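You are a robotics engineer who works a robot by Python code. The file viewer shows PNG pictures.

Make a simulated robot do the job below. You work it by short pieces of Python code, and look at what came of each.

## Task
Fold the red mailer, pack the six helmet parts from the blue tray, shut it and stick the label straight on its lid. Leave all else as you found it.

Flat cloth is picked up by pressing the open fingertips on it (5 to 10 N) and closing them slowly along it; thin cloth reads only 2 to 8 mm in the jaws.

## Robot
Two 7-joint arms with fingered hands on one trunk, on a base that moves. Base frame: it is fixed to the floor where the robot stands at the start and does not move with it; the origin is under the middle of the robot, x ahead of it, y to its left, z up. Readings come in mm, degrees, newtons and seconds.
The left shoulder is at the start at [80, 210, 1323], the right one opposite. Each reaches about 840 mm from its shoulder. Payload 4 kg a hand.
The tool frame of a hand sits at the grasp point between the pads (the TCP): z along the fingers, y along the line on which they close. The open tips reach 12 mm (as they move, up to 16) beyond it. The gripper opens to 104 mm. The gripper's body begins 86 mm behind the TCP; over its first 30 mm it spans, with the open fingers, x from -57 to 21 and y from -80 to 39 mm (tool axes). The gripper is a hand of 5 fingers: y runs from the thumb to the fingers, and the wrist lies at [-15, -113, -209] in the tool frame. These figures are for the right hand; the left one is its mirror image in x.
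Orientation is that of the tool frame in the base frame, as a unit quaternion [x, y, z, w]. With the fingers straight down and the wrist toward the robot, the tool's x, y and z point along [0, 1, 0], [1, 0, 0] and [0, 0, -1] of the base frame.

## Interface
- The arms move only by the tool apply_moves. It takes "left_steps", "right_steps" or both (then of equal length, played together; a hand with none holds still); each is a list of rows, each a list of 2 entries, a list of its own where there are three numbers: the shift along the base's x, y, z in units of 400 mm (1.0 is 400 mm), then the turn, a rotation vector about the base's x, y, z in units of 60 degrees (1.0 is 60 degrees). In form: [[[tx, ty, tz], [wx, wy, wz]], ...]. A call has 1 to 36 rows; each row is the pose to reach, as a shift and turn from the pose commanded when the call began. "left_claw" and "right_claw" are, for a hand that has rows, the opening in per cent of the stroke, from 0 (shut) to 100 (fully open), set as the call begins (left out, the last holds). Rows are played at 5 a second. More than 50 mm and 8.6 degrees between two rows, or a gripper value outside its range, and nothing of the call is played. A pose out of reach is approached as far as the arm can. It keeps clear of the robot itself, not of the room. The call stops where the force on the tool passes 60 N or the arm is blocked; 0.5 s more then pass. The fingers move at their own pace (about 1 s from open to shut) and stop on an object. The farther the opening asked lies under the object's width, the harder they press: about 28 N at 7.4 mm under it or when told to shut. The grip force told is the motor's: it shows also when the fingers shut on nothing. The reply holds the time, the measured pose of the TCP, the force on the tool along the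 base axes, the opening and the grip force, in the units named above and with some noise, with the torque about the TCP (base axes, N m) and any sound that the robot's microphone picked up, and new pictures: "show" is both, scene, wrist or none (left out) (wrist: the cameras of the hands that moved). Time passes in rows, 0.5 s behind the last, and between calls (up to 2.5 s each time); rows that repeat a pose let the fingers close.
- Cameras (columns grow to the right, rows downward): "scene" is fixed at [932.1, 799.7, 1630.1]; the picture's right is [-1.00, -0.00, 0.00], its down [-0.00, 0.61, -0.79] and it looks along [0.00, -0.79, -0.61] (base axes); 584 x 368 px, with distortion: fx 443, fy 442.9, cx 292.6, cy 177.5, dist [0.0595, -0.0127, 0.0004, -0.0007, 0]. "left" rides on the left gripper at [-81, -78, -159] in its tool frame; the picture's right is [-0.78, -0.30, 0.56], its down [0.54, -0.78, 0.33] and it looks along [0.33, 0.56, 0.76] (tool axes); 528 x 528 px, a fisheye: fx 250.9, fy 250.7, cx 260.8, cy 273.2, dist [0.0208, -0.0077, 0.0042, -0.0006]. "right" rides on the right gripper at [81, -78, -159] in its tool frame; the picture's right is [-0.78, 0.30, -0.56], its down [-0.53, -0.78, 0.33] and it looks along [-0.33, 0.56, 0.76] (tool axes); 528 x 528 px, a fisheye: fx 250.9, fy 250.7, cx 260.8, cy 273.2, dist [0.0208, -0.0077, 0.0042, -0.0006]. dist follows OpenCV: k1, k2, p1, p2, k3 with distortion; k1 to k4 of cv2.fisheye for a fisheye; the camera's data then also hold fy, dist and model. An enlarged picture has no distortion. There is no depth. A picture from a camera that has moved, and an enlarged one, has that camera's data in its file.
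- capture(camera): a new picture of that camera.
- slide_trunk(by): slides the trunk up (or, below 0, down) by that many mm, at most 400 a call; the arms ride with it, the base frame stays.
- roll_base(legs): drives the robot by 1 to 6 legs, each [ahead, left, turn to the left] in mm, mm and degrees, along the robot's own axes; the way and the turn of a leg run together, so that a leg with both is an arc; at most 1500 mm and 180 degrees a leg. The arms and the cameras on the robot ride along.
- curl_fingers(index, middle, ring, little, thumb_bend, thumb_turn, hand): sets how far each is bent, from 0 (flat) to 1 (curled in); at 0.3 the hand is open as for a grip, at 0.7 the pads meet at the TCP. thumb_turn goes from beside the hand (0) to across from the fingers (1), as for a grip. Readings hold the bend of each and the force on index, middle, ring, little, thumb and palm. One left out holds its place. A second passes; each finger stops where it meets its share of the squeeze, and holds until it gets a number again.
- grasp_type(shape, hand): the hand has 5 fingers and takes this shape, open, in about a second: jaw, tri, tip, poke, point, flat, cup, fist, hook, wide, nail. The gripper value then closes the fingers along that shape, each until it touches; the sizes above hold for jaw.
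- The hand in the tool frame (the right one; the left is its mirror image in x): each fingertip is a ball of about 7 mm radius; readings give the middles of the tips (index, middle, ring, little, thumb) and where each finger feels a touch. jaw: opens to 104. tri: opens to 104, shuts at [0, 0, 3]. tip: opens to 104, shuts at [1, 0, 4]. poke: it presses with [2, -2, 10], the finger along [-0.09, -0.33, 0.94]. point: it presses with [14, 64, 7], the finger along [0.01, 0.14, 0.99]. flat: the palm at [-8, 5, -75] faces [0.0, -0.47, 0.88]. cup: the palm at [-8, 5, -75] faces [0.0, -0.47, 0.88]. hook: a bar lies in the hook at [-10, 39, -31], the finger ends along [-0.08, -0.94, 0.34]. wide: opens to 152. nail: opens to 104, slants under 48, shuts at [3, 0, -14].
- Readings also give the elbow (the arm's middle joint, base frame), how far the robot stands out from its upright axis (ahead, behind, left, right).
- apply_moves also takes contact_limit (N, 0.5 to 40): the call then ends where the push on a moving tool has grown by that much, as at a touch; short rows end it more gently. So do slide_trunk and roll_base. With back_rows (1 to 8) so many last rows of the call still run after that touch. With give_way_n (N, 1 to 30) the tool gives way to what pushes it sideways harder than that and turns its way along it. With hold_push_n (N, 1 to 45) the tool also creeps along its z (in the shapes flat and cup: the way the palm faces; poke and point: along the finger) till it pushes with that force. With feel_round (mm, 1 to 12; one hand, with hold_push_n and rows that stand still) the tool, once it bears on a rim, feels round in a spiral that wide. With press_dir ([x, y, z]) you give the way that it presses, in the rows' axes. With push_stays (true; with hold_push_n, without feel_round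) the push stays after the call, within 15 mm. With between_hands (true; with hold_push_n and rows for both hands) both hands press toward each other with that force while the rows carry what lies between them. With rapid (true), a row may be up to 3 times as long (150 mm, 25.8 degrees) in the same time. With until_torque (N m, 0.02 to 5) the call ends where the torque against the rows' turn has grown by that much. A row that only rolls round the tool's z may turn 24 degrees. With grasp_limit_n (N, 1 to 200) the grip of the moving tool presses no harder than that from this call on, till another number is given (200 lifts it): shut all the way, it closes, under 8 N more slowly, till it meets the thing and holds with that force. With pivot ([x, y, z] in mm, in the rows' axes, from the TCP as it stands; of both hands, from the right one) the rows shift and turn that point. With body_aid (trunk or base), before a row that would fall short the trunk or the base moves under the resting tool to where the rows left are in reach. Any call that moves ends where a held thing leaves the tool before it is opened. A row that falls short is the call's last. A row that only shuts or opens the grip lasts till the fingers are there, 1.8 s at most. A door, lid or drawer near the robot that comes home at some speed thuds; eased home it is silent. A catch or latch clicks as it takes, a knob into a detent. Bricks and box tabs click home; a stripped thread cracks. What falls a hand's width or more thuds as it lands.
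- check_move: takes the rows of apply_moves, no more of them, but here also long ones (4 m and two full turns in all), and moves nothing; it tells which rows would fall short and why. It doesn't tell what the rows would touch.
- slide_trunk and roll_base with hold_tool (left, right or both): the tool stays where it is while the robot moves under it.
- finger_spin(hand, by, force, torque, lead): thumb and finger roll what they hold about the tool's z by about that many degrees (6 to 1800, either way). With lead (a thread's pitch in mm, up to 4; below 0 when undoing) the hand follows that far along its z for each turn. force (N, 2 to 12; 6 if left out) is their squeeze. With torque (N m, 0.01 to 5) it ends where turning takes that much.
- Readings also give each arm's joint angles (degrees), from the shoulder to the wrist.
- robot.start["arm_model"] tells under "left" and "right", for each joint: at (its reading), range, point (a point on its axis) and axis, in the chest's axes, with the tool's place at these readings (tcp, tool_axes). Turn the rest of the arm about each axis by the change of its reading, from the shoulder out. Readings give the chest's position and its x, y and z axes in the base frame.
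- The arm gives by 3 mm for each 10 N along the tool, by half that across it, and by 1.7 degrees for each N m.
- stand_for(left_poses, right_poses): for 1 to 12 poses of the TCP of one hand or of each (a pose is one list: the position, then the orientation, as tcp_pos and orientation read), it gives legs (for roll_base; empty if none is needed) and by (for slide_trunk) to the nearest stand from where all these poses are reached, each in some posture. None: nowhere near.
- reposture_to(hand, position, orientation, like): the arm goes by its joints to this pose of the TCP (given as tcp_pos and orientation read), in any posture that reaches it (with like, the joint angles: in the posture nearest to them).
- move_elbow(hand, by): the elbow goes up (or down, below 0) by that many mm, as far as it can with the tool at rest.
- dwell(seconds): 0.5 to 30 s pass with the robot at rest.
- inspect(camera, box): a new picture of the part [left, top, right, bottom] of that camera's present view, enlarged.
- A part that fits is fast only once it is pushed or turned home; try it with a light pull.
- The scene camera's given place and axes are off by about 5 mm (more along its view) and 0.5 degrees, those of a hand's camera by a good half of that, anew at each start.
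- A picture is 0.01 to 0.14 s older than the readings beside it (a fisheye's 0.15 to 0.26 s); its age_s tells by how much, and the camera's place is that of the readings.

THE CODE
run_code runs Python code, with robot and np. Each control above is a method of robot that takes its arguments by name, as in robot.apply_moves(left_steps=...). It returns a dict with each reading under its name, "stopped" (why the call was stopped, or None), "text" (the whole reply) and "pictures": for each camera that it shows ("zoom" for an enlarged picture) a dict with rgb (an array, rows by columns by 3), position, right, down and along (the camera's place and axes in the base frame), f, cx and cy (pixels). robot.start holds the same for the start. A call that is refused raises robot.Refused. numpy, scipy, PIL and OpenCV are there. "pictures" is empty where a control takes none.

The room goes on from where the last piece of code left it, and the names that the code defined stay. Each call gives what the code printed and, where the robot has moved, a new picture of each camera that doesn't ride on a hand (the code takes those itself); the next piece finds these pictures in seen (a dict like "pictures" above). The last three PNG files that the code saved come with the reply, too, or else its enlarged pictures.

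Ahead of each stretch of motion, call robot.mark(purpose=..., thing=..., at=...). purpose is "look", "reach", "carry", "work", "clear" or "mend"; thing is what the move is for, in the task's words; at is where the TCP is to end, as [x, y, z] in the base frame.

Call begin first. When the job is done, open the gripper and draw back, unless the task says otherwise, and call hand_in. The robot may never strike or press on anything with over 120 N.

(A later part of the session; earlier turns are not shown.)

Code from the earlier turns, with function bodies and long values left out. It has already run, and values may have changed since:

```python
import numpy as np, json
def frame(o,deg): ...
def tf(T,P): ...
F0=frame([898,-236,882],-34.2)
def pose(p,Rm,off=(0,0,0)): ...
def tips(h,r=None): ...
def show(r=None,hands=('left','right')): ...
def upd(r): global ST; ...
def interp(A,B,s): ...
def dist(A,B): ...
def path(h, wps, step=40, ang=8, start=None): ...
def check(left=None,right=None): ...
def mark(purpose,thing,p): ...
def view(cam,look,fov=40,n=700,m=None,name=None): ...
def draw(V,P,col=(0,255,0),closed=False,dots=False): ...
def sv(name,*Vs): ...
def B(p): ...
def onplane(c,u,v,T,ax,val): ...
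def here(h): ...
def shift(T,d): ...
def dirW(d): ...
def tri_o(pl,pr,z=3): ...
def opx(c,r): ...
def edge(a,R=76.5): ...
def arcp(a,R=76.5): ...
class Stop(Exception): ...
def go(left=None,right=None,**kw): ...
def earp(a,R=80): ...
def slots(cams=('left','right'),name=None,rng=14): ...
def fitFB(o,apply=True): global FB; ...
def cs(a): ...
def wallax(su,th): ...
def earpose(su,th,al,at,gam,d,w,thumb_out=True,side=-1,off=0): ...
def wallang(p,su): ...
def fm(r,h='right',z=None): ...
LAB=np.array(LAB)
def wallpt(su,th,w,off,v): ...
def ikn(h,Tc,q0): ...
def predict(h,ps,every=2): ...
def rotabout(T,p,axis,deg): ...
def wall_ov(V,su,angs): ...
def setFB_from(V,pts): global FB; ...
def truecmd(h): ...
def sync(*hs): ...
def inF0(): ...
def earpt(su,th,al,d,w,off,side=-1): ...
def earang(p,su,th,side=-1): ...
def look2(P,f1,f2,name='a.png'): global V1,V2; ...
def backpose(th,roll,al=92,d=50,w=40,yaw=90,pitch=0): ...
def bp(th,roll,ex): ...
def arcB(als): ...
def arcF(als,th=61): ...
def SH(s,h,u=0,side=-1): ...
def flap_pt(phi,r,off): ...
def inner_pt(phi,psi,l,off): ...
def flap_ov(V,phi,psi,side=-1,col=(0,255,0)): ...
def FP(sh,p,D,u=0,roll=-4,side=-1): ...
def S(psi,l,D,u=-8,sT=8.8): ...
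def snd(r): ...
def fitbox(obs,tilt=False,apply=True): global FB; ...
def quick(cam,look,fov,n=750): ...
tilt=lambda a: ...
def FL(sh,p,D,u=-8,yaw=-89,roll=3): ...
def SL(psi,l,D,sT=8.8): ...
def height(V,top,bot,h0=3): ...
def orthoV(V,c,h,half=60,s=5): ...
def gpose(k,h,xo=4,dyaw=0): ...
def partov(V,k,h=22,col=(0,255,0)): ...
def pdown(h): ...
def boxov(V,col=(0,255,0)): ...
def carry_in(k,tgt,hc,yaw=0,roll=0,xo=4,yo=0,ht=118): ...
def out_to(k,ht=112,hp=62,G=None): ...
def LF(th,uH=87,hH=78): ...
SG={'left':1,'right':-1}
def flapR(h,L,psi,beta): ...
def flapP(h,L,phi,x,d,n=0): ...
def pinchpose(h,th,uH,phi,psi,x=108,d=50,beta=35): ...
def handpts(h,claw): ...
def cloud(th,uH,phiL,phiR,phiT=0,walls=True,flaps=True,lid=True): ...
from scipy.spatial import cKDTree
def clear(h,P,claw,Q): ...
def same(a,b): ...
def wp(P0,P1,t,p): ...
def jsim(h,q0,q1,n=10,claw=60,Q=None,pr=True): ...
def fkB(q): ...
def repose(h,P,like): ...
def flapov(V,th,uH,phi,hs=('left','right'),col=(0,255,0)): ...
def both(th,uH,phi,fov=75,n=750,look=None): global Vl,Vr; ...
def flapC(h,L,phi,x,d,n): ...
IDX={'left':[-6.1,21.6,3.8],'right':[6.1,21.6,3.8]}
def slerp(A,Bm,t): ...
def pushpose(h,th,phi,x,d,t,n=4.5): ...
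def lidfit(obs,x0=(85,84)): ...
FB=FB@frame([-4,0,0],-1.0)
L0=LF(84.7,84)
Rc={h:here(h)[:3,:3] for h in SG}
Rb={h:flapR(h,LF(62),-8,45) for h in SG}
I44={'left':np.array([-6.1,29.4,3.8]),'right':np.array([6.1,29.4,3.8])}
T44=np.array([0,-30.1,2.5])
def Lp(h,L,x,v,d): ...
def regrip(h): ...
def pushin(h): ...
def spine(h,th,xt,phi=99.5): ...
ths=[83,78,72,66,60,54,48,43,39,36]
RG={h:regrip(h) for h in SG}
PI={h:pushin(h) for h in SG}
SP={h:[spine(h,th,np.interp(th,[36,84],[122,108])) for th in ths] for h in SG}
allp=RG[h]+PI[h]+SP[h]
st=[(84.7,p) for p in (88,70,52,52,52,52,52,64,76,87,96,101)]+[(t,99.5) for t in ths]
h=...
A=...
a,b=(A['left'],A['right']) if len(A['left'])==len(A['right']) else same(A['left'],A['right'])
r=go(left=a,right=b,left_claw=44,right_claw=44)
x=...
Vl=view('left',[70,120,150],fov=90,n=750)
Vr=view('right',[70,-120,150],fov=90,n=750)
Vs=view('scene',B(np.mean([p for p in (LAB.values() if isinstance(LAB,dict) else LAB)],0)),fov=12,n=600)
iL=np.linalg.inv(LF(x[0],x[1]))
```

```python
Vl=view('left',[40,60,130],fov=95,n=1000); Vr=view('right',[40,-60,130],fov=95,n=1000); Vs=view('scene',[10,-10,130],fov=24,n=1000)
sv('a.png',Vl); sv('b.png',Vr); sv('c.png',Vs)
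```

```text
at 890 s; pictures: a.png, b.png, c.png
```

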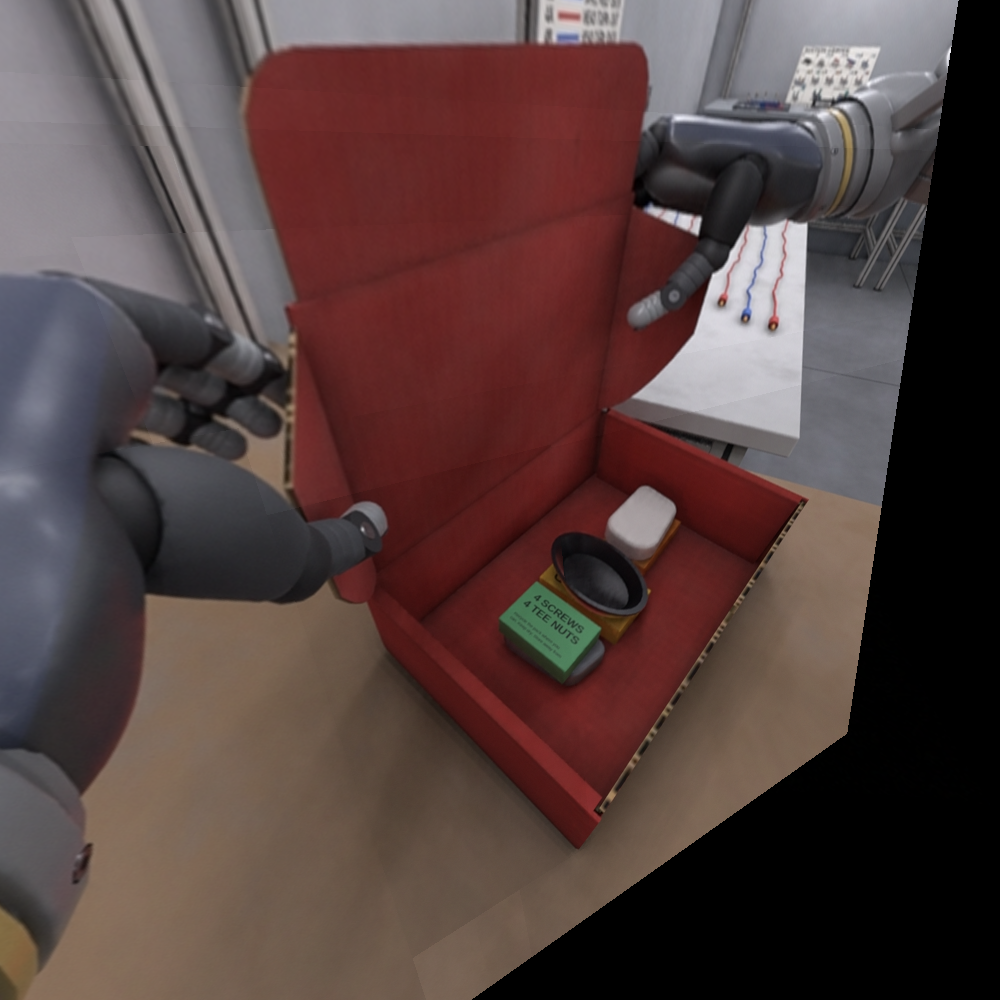

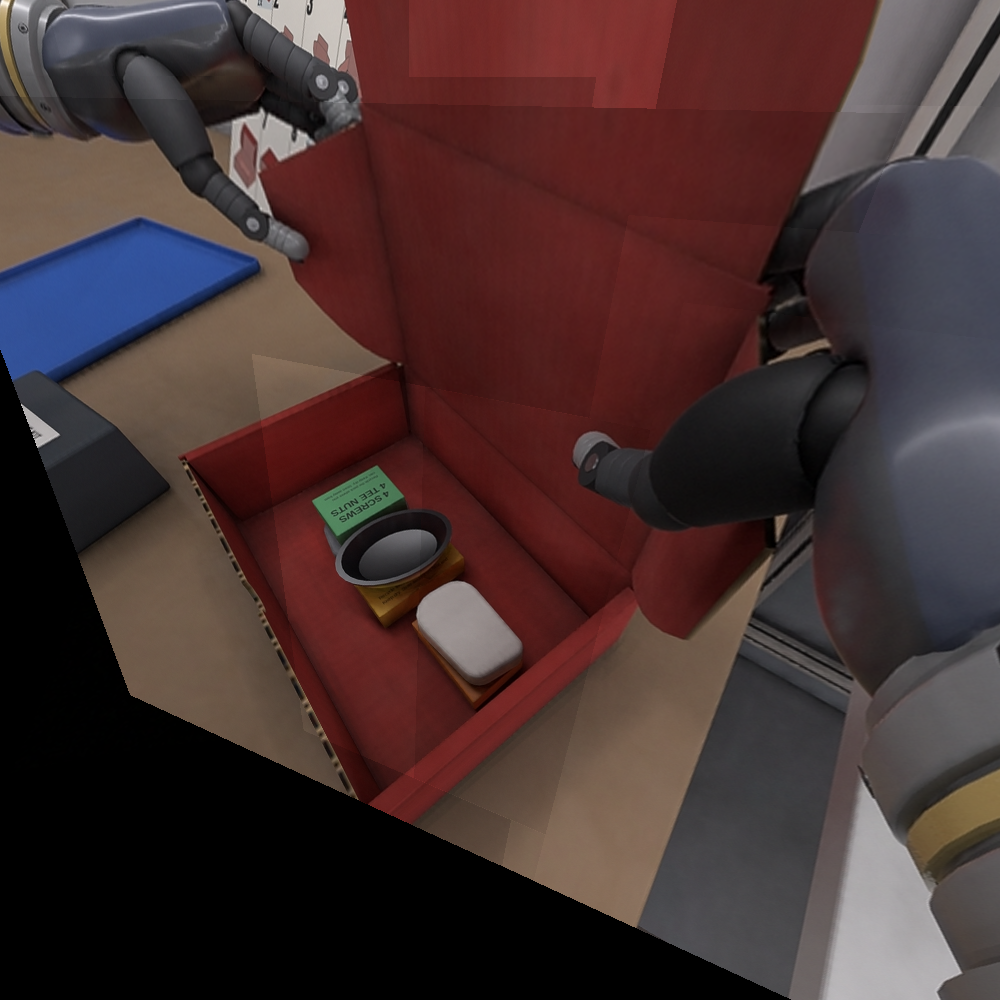

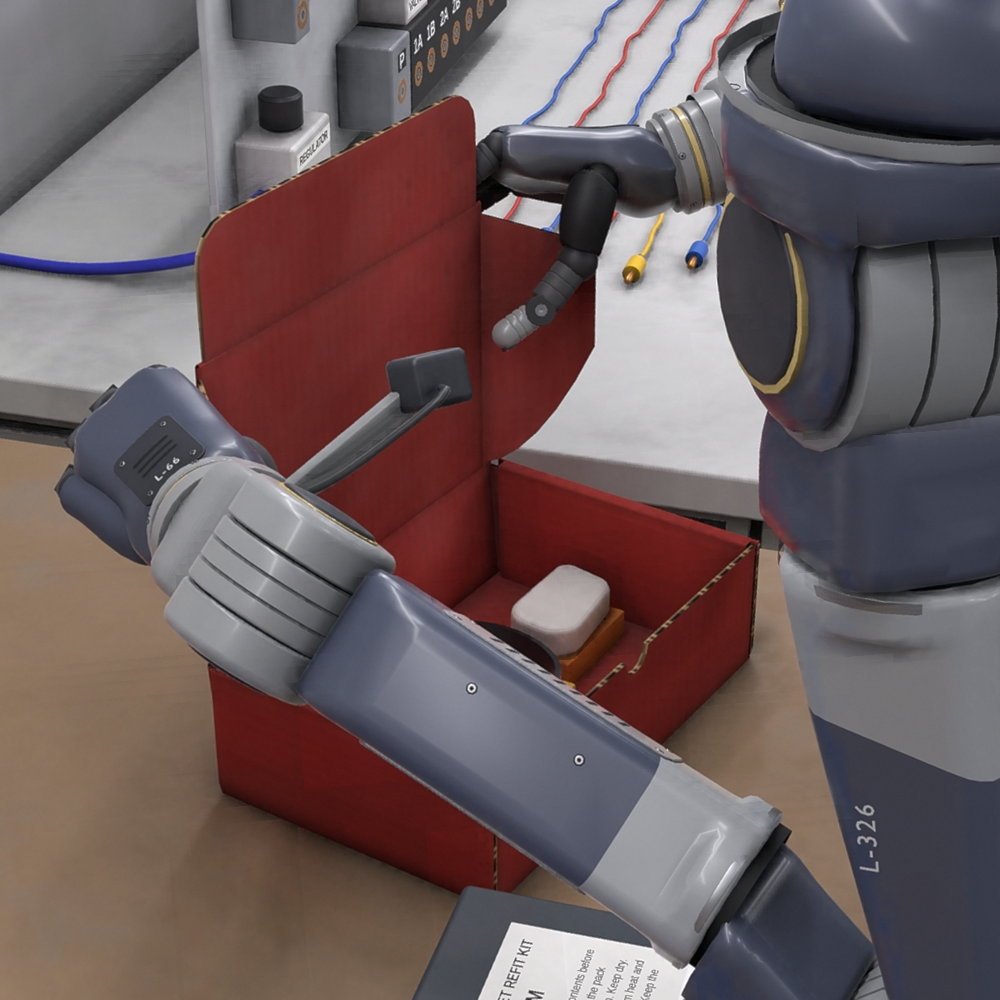

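```python
fitbox([(Vl,(84,132.5,0),(386,649)),(Vl,(-85.5,132.5,0),(578,848)),(Vl,(-89,-132.5,79),(806,500)),(Vl,(82.5,-123.5,3),(595,474)),
 (Vr,(-89,132.5,79),(180,458)),(Vr,(84,132.5,79),(400,363)),(Vr,(82.5,123.5,3),(412,437)),
 (Vs,(88,132.5,0),(222,791)),(Vs,(-81.5,-132.5,0),(750,657)),(Vs,(-85,-132.5,79),(757,542))])
print(np.linalg.inv(F0)@FB)
TLf=lambda L,p:tf(L,np.array([164,121,0.])); TRf=lambda L,p:tf(L,np.array([164,-121,0.]))
fl=lambda h,x,o=0:(lambda L,p:flapP(h,L,p[0 if h=='left' else 1],x,65.5)+[o,0,0])
x=lidfit([(Vl,TLf,(288,306)),(Vl,TRf,(635,193)),(Vl,fl('left',132.5),(290,487)),(Vl,fl('right',69),(695,333)),
 (Vr,TRf,(769,288)),(Vr,TLf,(362,108)),(Vr,fl('left',132.5),(260,174)),(Vr,fl('left',69),(297,280)),(Vr,fl('right',132.5),(772,548)),(Vr,fl('right',69),(685,638)),
 (Vs,lambda L,p:TLf(L,p)+[4,0,0],(197,366)),(Vs,lambda L,p:TRf(L,p)+[4,0,0],(480,201)),(Vs,fl('right',69,4),(594,345))],(88,86,45,45))
for V in (Vl,Vr,Vs): V.pop('ov',None); flapov(V,x[0],x[1],x[2],('left',)); flapov(V,x[0],x[1],x[3],('right',)); boxov(V,(255,0,255))
sv('a.png',Vl); sv('b.png',Vr)
iL=np.linalg.inv(LF(x[0],x[1])); print(tf(iL,tips('left')).round(0),tf(iL,tips('right')).round(0)); show()
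```

```text
fit [1.9 0.6 0.5] res [-1.2 -0.9 -3.7 -0.4  5.6 -1.4 -2.8 -0.4 -5.3  0.1 -2.7 -2.5  2.9 -2.8 -0.  -3.  -1.4 -3.7  2.1 -4.6]
[[   1.     0.1    0.  -101.4]
 [  -0.1    1.     0.   -75.9]
 [   0.     0.     1.    -3.5]
 [   0.     0.     0.     1. ]]
[90.8 87.2 52.9 48.1] [-1.8 -0.4 -0.3 -0.6 -1.1 -0.6 -0.5  2.5  5.7  2.6 -0.2 -3.5 -0.  -0.2  0.4  2.3 -0.1  2.8 -0.1  4.6  0.7 -1.7  0.5 -1.7  0.6 -0.1  0.7]
[[132. 131.   1.]
 [122. 144.  -4.]
 [116. 158.  -9.]
 [117. 179. -14.]
 [100. 140.  53.]] [[ 136.  -75.  -16.]
 [ 126.  -86.  -25.]
 [ 119. -100.  -32.]
 [ 119. -119.  -39.]
 [ 104.  -93.   32.]]
t 889.8 stopped: None []
  left tcp [ 62.1 140.1 195.4] ypr [-25.2  34.8 -34.4] F [0.6 0.8 0.6] gap 44.7 grip 0.1 ff [1.0, 0.0, 0.0, 0.0, 0.1, 0.1] q [-48.0, -7.4, 46.0, 115.8, 57.2, -53.3, -13.6]
  right tcp [ 82.4 -89.1 198.1] ypr [36.1 34.5 35.4] F [ 0.5 -1.   0.7] gap 45.9 grip 0.0 ff [0.4, 0.0, 0.0, 0.0, 0.0, 0.0] q [70.6, -2.7, -32.2, 113.7, 69.8, -83.7, -29.0]
at 890 s; pictures: a.png, b.png
```

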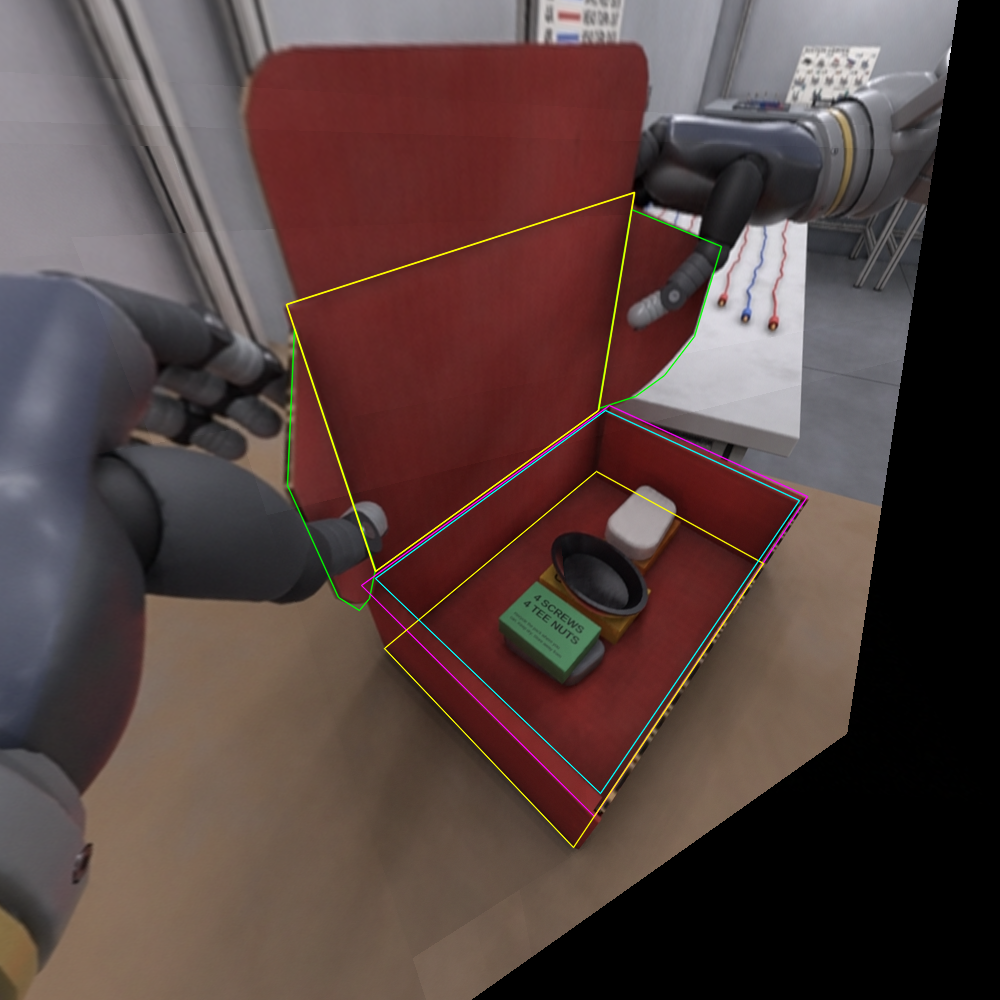

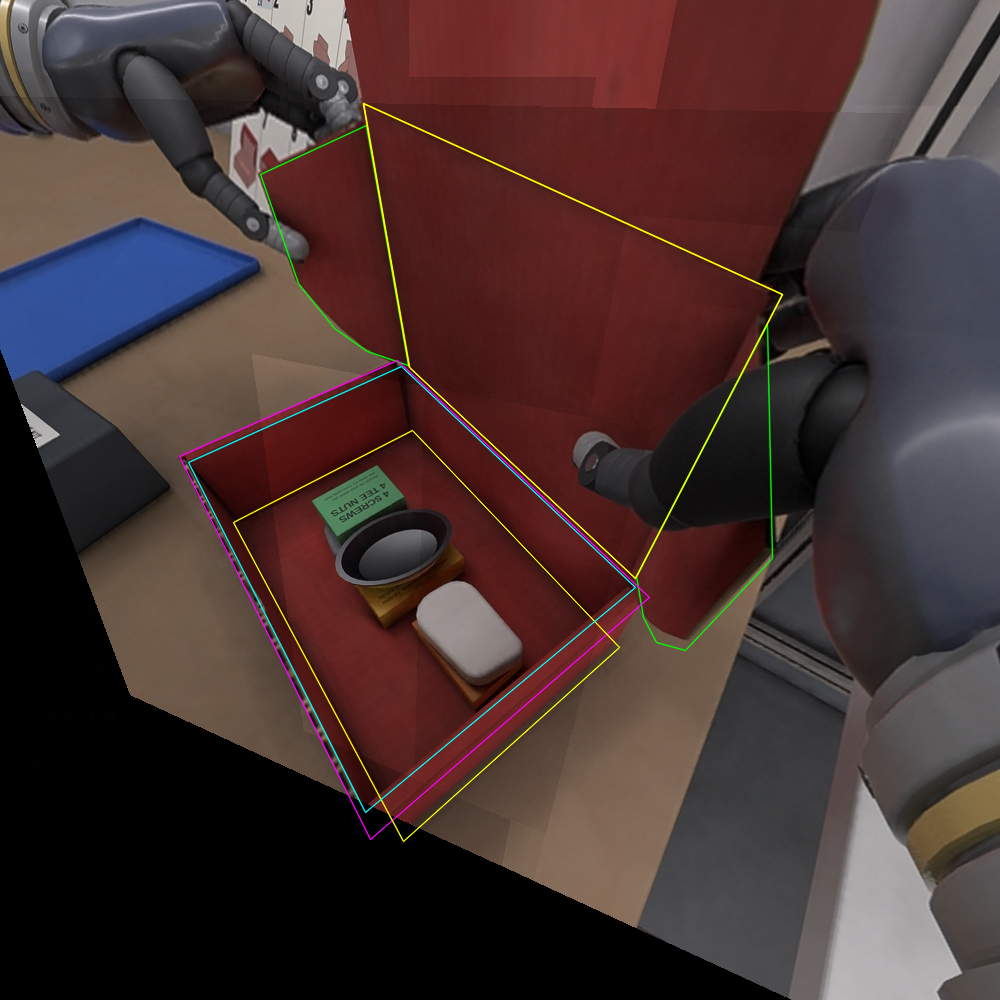

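```python
L0=LF(90.8,87.2); Rb={h:flapR(h,LF(62),-8,45) for h in SG}; Rc={h:here(h)[:3,:3] for h in SG}
T85=np.array([0,-51.5,2.2]); I85={'left':np.array([-6.1,51,3.5]),'right':np.array([6.1,51,3.5])}
iL=np.linalg.inv(L0); W={}
for h in SG:
    t0=tf(iL,tf(here(h),T85)); print(h,t0.round(0)); v0=abs(t0[1])
    W[h]=[pose(Lp(h,L0,t0[0],v0+1,(t0[2]+70)/2),Rc[h],T85),pose(Lp(h,L0,t0[0],v0+4,70),Rc[h],T85)]+[pose(Lp(h,L0,t0[0]+(100-t0[0])*t,v0+4+(196-v0-4)*t,70),slerp(Rc[h],Rb[h],t),T85) for t in (.3,.65,1)]
    Qq=cloud(90.8,87.2,53,48)
    for P in W[h]:
        H,R=handpts(h,85); d=cKDTree(Qq).query(tf(P,H))[0]-R; i=d.argsort()[:3]; print(tf(iL,tf(P,I85[h])).round(0),[(int(k),round(d[k])) for k in i])
r=check(left=W['left'],right=W['right']); assert 'every row is in reach' in r['text']
mark('mend','side flaps and lid',W['left'][-1])
r=go(left=W['left'],right=W['right'],left_claw=85,right_claw=85)
print(tf(iL,tips('left')).round(0),tf(iL,tips('right')).round(0))
r=upd(robot.dwell(seconds=0.5)) if 0 else r
```

```text
left [ 93. 141.  71.]
[145. 131. -17.] [(0, 14), (1, 16), (25, 17)]
[145. 134. -18.] [(24, 16), (0, 16), (25, 16)]
[147. 146. -18.] [(24, 10), (25, 19), (0, 25)]
[149. 161. -17.] [(24, 18), (25, 31), (0, 36)]
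[152. 177. -17.] [(24, 33), (25, 46), (0, 48)]
right [ 93. -99.  50.]
[145. -73. -25.] [(4, -5), (27, 9), (10, 10)]
[145. -76. -15.] [(4, -5), (3, 2), (2, 5)]
[ 147. -106.  -15.] [(1, 7), (2, 7), (0, 9)]
[ 149. -141.  -16.] [(24, 14), (0, 20), (25, 21)]
[ 152. -177.  -17.] [(24, 31), (25, 44), (0, 47)]
every row is in reach
left fingertips at the last pose, as now bent (base frame): [[957.0, -168.0, 1097.0], [970.0, -164.0, 1087.0], [984.0, -158.0, 1081.0], [1002.0, -148.0, 1082.0], [929.0, -124.0, 1066.0]]
right fingertips at the last pose, as now bent (base frame): [[716.0, -433.0, 1098.0], [713.0, -447.0, 1088.0], [707.0, -461.0, 1081.0], [698.0, -479.0, 1081.0], [669.0, -409.0, 1066.0]]
t 891.3 stopped: None []
  left tcp [ 63.1 191.4 203.9] ypr [-30.3  34.8 -34.6] F [-0.6  0.5  0.2] gap 90.4 grip 0.0 ff [0.0, 0.1, 0.1, 0.1, 0.0, 0.0] q [-38.8, 4.7, 56.4, 110.7, 63.3, -77.4, -25.7]
  right tcp [  63.3 -190.3  205.3] ypr [30.8 34.6 35.6] F [-0.2 -0.1  0.4] gap 87.8 grip 0.0 ff [0.0, 0.0, 0.0, 0.0, 0.0, 0.0] q [77.9, 4.0, -20.8, 109.7, 77.7, -95.1, -30.2]
[[151. 178. -17.]
 [142. 190. -23.]
 [133. 203. -31.]
 [136. 225. -32.]
 [ 98. 196.  71.]] [[ 152. -176.  -17.]
 [ 142. -188.  -24.]
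 [ 136. -202.  -30.]
 [ 138. -224.  -34.]
 [ 100. -195.   69.]]
at 891 s; pictures: scene
```

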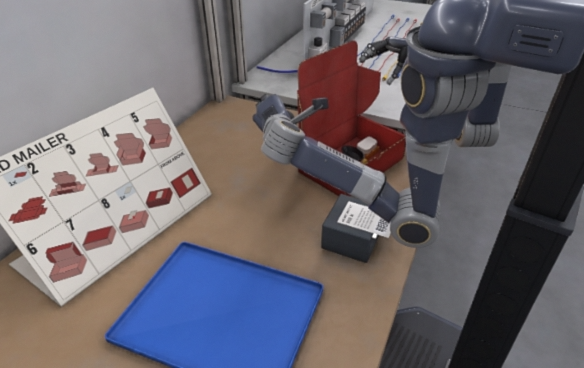

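```python
Vl=view('left',[60,110,140],fov=75,n=900); Vr=view('right',[60,-110,140],fov=75,n=900)
for V in (Vl,Vr): flapov(V,90.8,87.2,50); boxov(V,(255,0,255))
sv('a.png',Vl); sv('b.png',Vr)
```

```text
at 891 s; pictures: a.png, b.png
```

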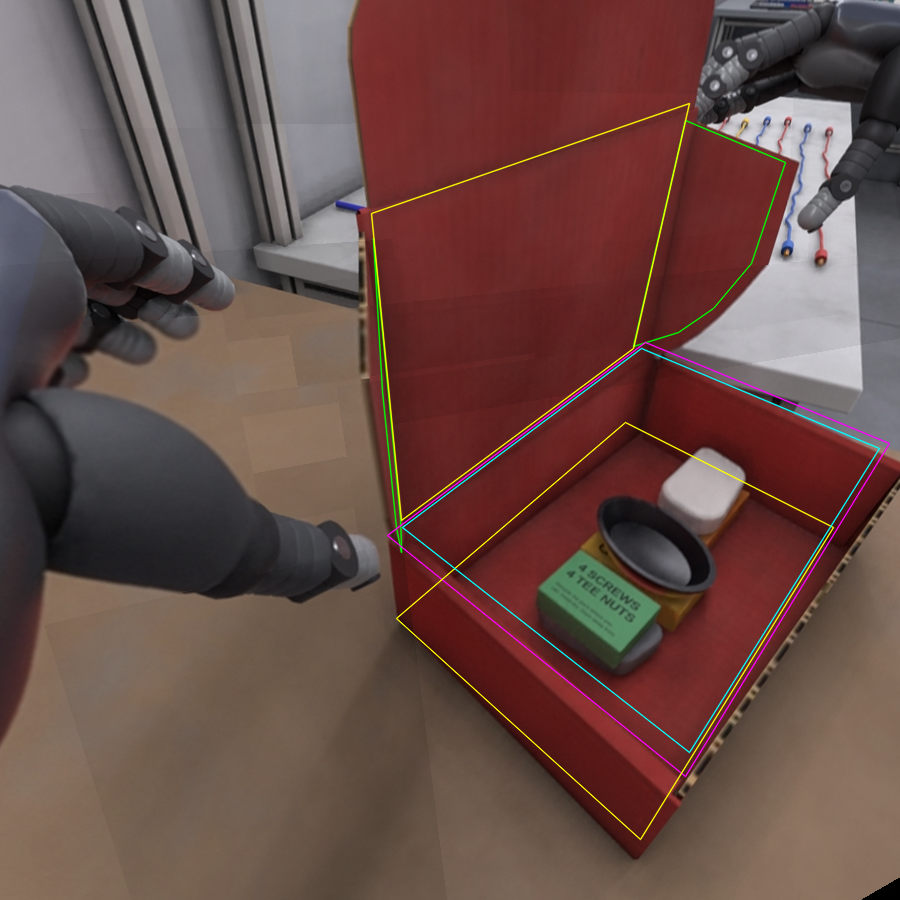

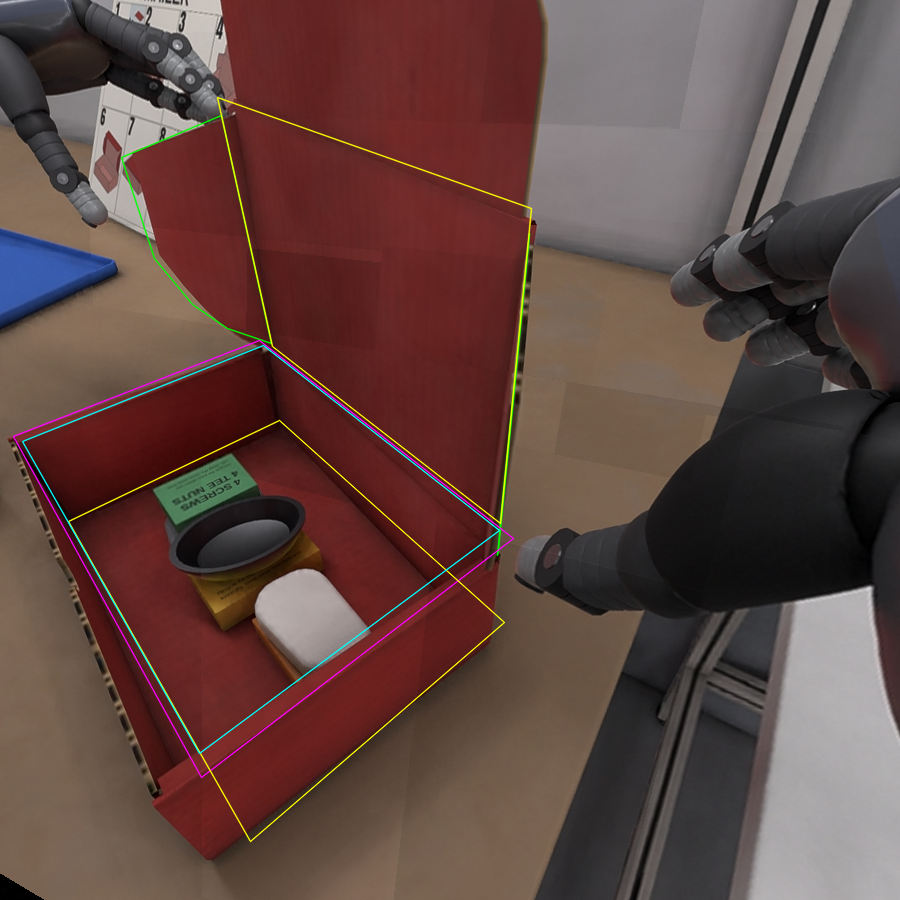

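```python
fitbox([(Vl,(84,132.5,0),(396,621)),(Vl,(-85.5,132.5,0),(638,858)),(Vl,(82.5,-123.5,3),(645,425)),
 (Vr,(-85.5,-132.5,0),(208,860)),(Vr,(84,-132.5,0),(492,644)),(Vr,(-89,132.5,79),(9,439)),(Vr,(82.5,123.5,3),(279,424))])
x=lidfit([(Vl,TLf,(358,211)),(Vl,TRf,(697,105)),(Vl,fl('left',132.5),(366,378)),(Vl,fl('right',69),(769,262)),(Vl,fl('right',132.5),(798,162)),
 (Vr,TRf,(536,222)),(Vr,fl('left',132.5),(124,158)),(Vr,fl('left',69),(157,258))],(88,86,45,45))
for V in (Vl,Vr): V.pop('ov',None); flapov(V,x[0],x[1],x[2],('left',)); flapov(V,x[0],x[1],x[3],('right',)); boxov(V,(255,0,255))
sv('a.png',Vl); sv('b.png',Vr)
iL=np.linalg.inv(LF(x[0],x[1])); print(tf(iL,tips('left')).round(0),tf(iL,tips('right')).round(0)); show()
```

```text
fit [-9.3  1.1 -3.3] res [ 4.4 -3.5 -0.8 -3.5 -3.8  5.9  0.8 -0.9 -2.5 -0.5 -5.8 -3.   2.8  1.9]
[93.8 88.6 53.7 44. ] [ 3.1 -2.   4.4 -0.8  5.2 -2.3  0.2 -0.7  2.  -2.6 -2.1 -1.7  5.7 -4.3  1.7 -1.8  1.1]
[[152. 183.  -7.]
 [143. 195. -12.]
 [134. 209. -20.]
 [137. 231. -20.]
 [ 94. 196.  79.]] [[ 154. -170.  -27.]
 [ 144. -182.  -35.]
 [ 139. -196.  -42.]
 [ 141. -217.  -47.]
 [  98. -194.   56.]]
t 891.3 stopped: None []
  left tcp [ 61.4 194.1 203.9] ypr [-27.   34.8 -34.6] F [-0.6  0.5  0.2] gap 90.4 grip 0.0 ff [0.0, 0.1, 0.1, 0.1, 0.0, 0.0] q [-38.8, 4.7, 56.4, 110.7, 63.3, -77.4, -25.7]
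  right tcp [  83.4 -186.9  205.3] ypr [34.1 34.6 35.6] F [-0.2 -0.1  0.4] gap 87.8 grip 0.0 ff [0.0, 0.0, 0.0, 0.0, 0.0, 0.0] q [77.9, 4.0, -20.8, 109.7, 77.7, -95.1, -30.2]
at 891 s; pictures: a.png, b.png
```

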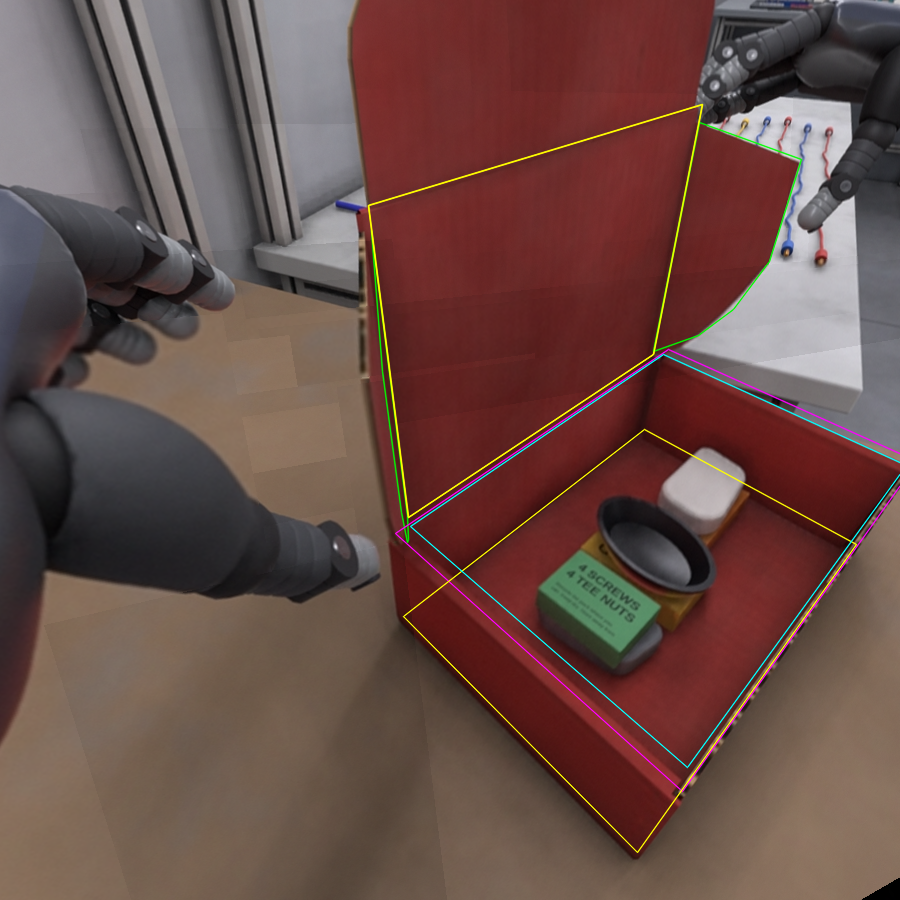

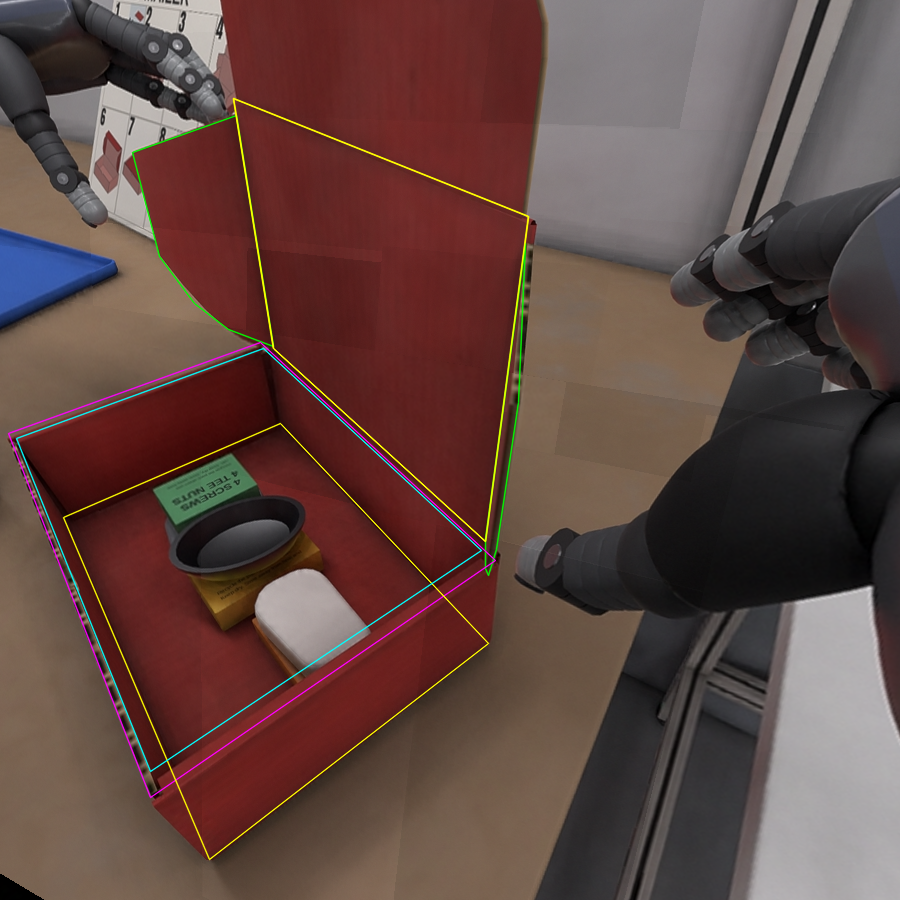

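```python
L0=LF(93.3,88); iL=np.linalg.inv(L0); Rb={h:flapR(h,LF(64),-15,45) for h in SG}; Rc={h:here(h)[:3,:3] for h in SG}
T44=np.array([0,-30.6,2.5])
W={}
for h in SG:
    t0=tf(iL,tf(here(h),T44)); print(h,t0.round(0))
    W[h]=[pose(Lp(h,L0,114,198,(t0[2]+18)/2),slerp(Rc[h],Rb[h],.5),T44),pose(Lp(h,L0,119,194,18),Rb[h],T44),pose(Lp(h,L0,121,176,15),Rb[h],T44),pose(flapC(h,L0,46,122,41,12),Rb[h],T44),pose(flapC(h,L0,54,122,40,6.5),Rb[h],T44),pose(flapC(h,L0,64,122,39,6.5),Rb[h],T44)]
for P,ph in zip(W['left'],(46,46,46,46,54,64)):
    H,R=handpts('left',44); d=cKDTree(cloud(93.3,88,ph,ph)).query(tf(P,H))[0]-R; i=d.argsort()[:3]; print(tf(iL,tf(P,I44['left'])).round(0),tf(iL,tf(P,T44)).round(0),[(int(k),round(d[k])) for k in i])
r=check(left=W['left'],right=W['right']); assert 'every row is in reach' in r['text']
mark('mend','side flaps and lid',W['left'][-1])
r=go(left=W['left'][:1]+W['left'],right=W['right'][:1]+W['right'],left_claw=44,right_claw=44)
print(r.get('left_touch'),r.get('right_touch')); print(tf(iL,tips('left')).round(0),tf(iL,tips('right')).round(0))
Vl=view('left',[60,110,150],fov=75,n=750); Vr=view('right',[60,-110,150],fov=75,n=750)
for V in (Vl,Vr): flapov(V,93.3,88,64); boxov(V,(255,0,255))
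sv('a.png',Vl,Vr)
```

```text
left [107. 194.  59.]
right [ 109. -191.   37.]
[146. 182. -10.] [114. 198.  39.] [(24, 27), (25, 37), (0, 45)]
[150. 173. -30.] [119. 194.  18.] [(24, 34), (25, 38), (26, 47)]
[152. 155. -33.] [121. 176.  15.] [(24, 23), (25, 24), (26, 31)]
[153. 136. -27.] [122. 156.  21.] [(24, 5), (25, 6), (26, 11)]
[153. 127. -19.] [122. 148.  29.] [(24, -1), (25, 2), (26, 9)]
[153. 121. -15.] [122. 142.  32.] [(24, -1), (25, 5), (0, 9)]
every row is in reach
left fingertips at the last pose, as now bent (base frame): [[940.0, -247.0, 1117.0], [954.0, -245.0, 1108.0], [969.0, -241.0, 1101.0], [987.0, -228.0, 1104.0], [902.0, -164.0, 1070.0]]
right fingertips at the last pose, as now bent (base frame): [[774.0, -409.0, 1117.0], [771.0, -423.0, 1107.0], [767.0, -438.0, 1102.0], [755.0, -457.0, 1104.0], [691.0, -369.0, 1071.0]]
t 893.1 stopped: None []
  left tcp [ 89.3 136.6 215.9] ypr [-34.6  30.9 -32.6] F [0.8 1.3 0.3] gap 45.7 grip 0.0 ff [0.1, 0.1, 0.1, 0.1, 1.0, 0.1] q [-41.9, 20.3, 54.9, 105.3, 50.2, -88.4, -27.3]
  right tcp [  88.4 -135.9  217.6] ypr [34.9 30.7 33.5] F [ 0.2 -1.8 -0.4] gap 45.3 grip 0.0 ff [0.0, 0.0, 0.2, 0.1, 1.1, 0.0] q [75.3, 3.8, -29.5, 116.0, 71.5, -90.8, -23.7]
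[None, None, None, None, [-3.5, -35.9, 12.2]] [None, None, None, None, [2.3, -34.8, 12.8]]
[[152. 122. -17.]
 [144. 133. -25.]
 [138. 147. -33.]
 [140. 166. -40.]
 [119. 144.  32.]] [[ 154. -121.  -15.]
 [ 145. -133.  -23.]
 [ 139. -146.  -31.]
 [ 141. -164.  -39.]
 [ 122. -143.   33.]]
at 893 s; pictures: scene, a.png
```

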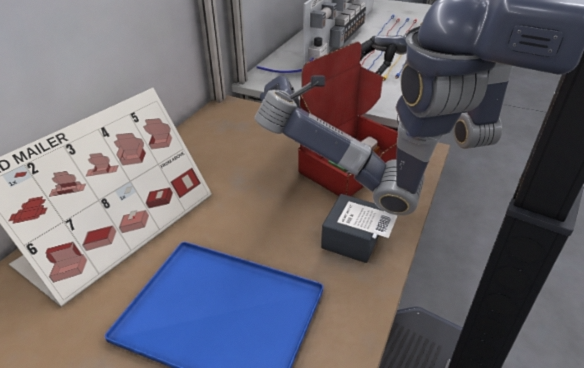

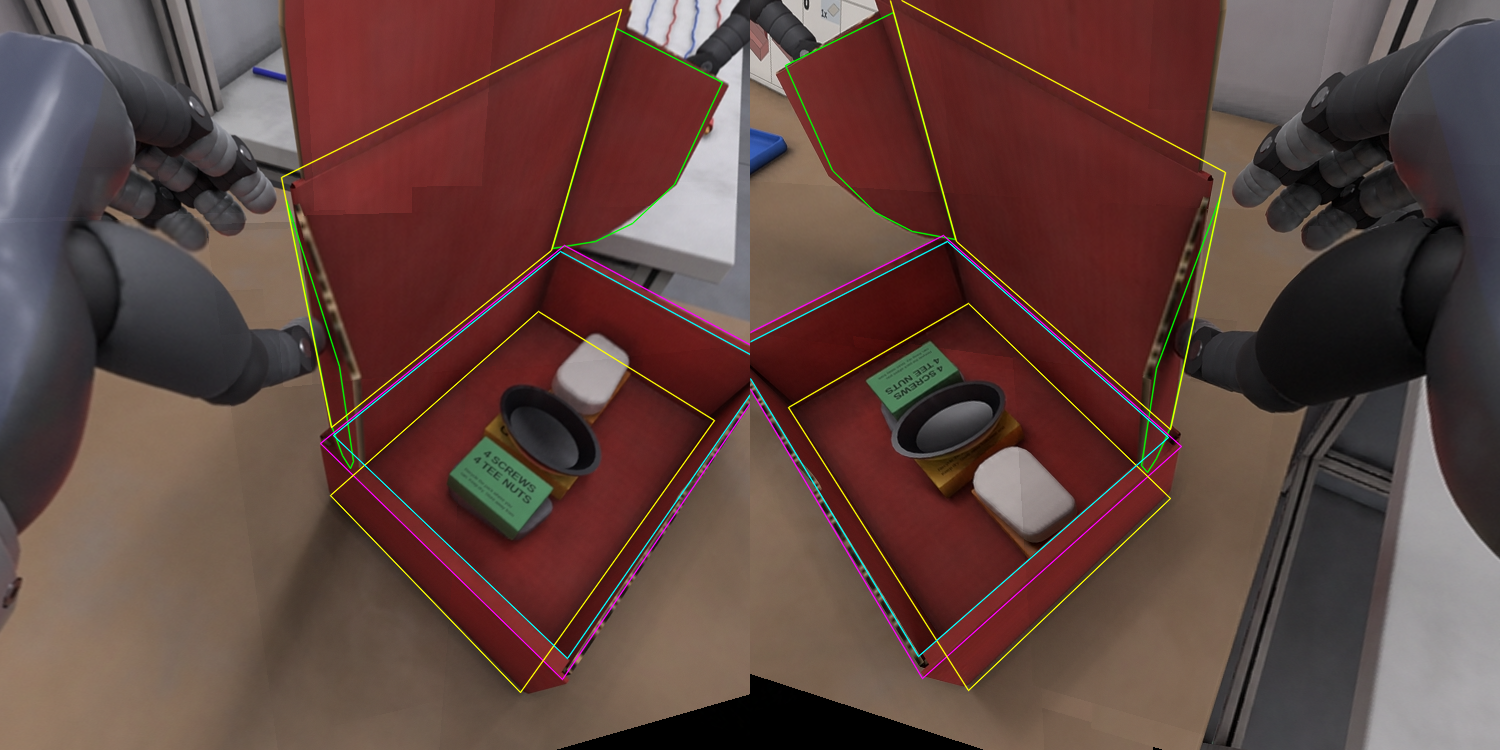

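```python
def spine(h,th,xt,phi=97,uH=84):
    L=LF(th,uH); iL=np.linalg.inv(L)
    dd=(iL[:3,:3]@(Rb[h]@(T44-I44[h])))[2]; d=dd-8; p=np.radians(phi)
    v=119+d/np.tan(p)+5.5/np.sin(p); return pose(Lp(h,L,xt,v,d),Rb[h],T44)
L1=LF(91,87)
PI={h:[pose(flapC(h,L1,ph,xx,38,6),Rb[h],T44) for ph,xx in ((74,122),(84,121.5),(92,121),(97,120.5))]+[spine(h,th,xx,uH=uu) for th,xx,uu in ((87,119.5,86),(82,118.5,85),(77,117.5,84),(72,116.5,84),(67,116,84))] for h in SG}
r=check(left=PI['left'],right=PI['right']); assert 'every row is in reach' in r['text']
mark('work','lid of the mailer',PI['left'][-1])
r=go(left=PI['left'],right=PI['right'])
iL=np.linalg.inv(LF(67,84))
print(r.get('left_touch'),r.get('right_touch')); print(tf(iL,tips('left')).round(0),tf(iL,tips('right')).round(0))
Vl=view('left',[30,100,120],fov=75,n=750); Vr=view('right',[30,-100,120],fov=75,n=750)
for V in (Vl,Vr): flapov(V,67,84,99); boxov(V,(255,0,255))
sv('a.png',Vl,Vr)
```

```text
every row is in reach
left fingertips at the last pose, as now bent (base frame): [[866.0, -198.0, 1072.0], [880.0, -195.0, 1063.0], [895.0, -192.0, 1057.0], [914.0, -184.0, 1058.0], [846.0, -147.0, 1042.0]]
right fingertips at the last pose, as now bent (base frame): [[726.0, -335.0, 1072.0], [724.0, -348.0, 1063.0], [719.0, -363.0, 1057.0], [712.0, -381.0, 1058.0], [676.0, -314.0, 1043.0]]
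t 895.4 stopped: None []
  left tcp [ 21.2 111.7 180.4] ypr [-34.6  30.9 -32.6] F [0.1 1.  0.9] gap 46.2 grip 0.0 ff [0.9, 0.0, 0.0, 0.1, 1.6, 0.0] q [-54.0, -6.8, 52.4, 114.9, 64.0, -66.8, -22.3]
  right tcp [  20.6 -112.   179.8] ypr [34.9 30.8 33.6] F [ 0.2 -1.5  1. ] gap 47.6 grip 8.5 ff [1.2, 0.1, 0.1, 0.0, 1.5, 0.0] q [77.9, -16.3, -20.3, 122.8, 68.1, -100.5, -39.3]
[[-7.8, 25.2, 4.0], None, None, None, [-5.7, -28.2, 7.3]] [[7.4, 26.5, 4.4], None, None, None, [5.0, -31.7, 9.0]]
[[122.  97. -10.]
 [110. 109. -14.]
 [101. 122. -18.]
 [101. 141. -25.]
 [115. 117.  48.]] [[ 120.  -98.  -10.]
 [ 110. -109.  -12.]
 [ 100. -122.  -15.]
 [ 100. -140.  -23.]
 [ 116. -118.   49.]]
at 896 s; pictures: scene, a.png
```

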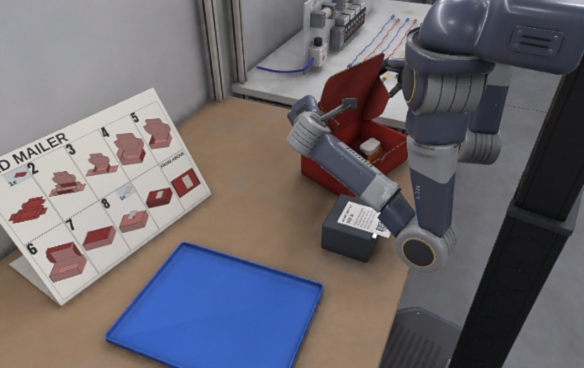

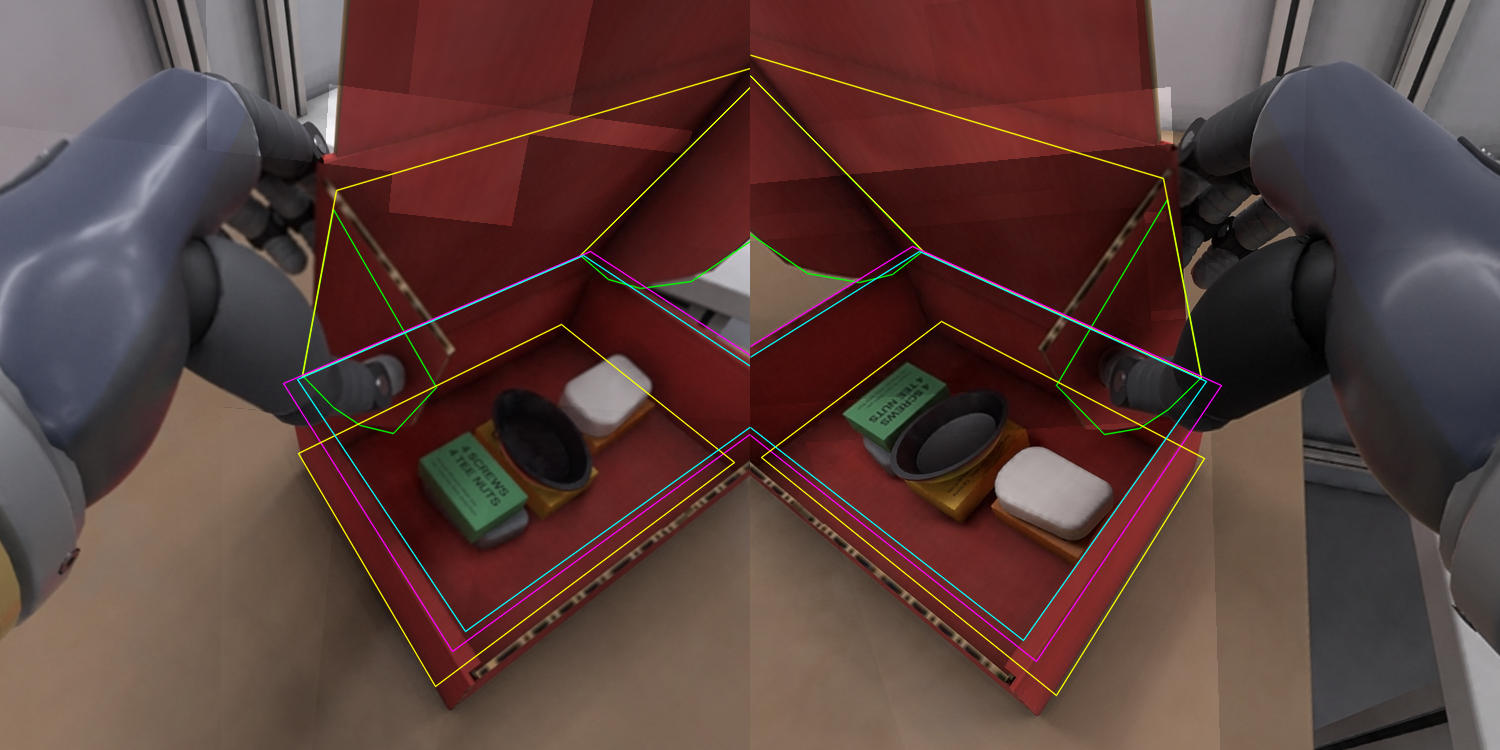

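```python
print(onplane(Vl,450,710,FB,2,0).round(1),onplane(Vr,288,714,FB,2,0).round(1))
print(onplane(Vl,473,680,FB,2,79).round(1),onplane(Vr,262,684,FB,2,79).round(1))
Vs=view('scene',[10,-10,110],fov=22,n=900); boxov(Vs); flapov(Vs,67,84,99); sv('b.png',Vs)
Vl2=view('left',[50,125,70],fov=50,n=700); Vr2=view('right',[50,-125,70],fov=50,n=700)
for V in (Vl2,Vr2): V['rgb']=np.clip((V['rgb']/255.)**0.65*255,0,255).astype(np.uint8)
sv('a.png',Vl2,Vr2)
```

```text
[-98.4 132.    0. ] [ -96.8 -129.6    0. ]
[-98.1 131.8  79. ] [ -96.5 -130.    79. ]
at 896 s; pictures: b.png, a.png
```

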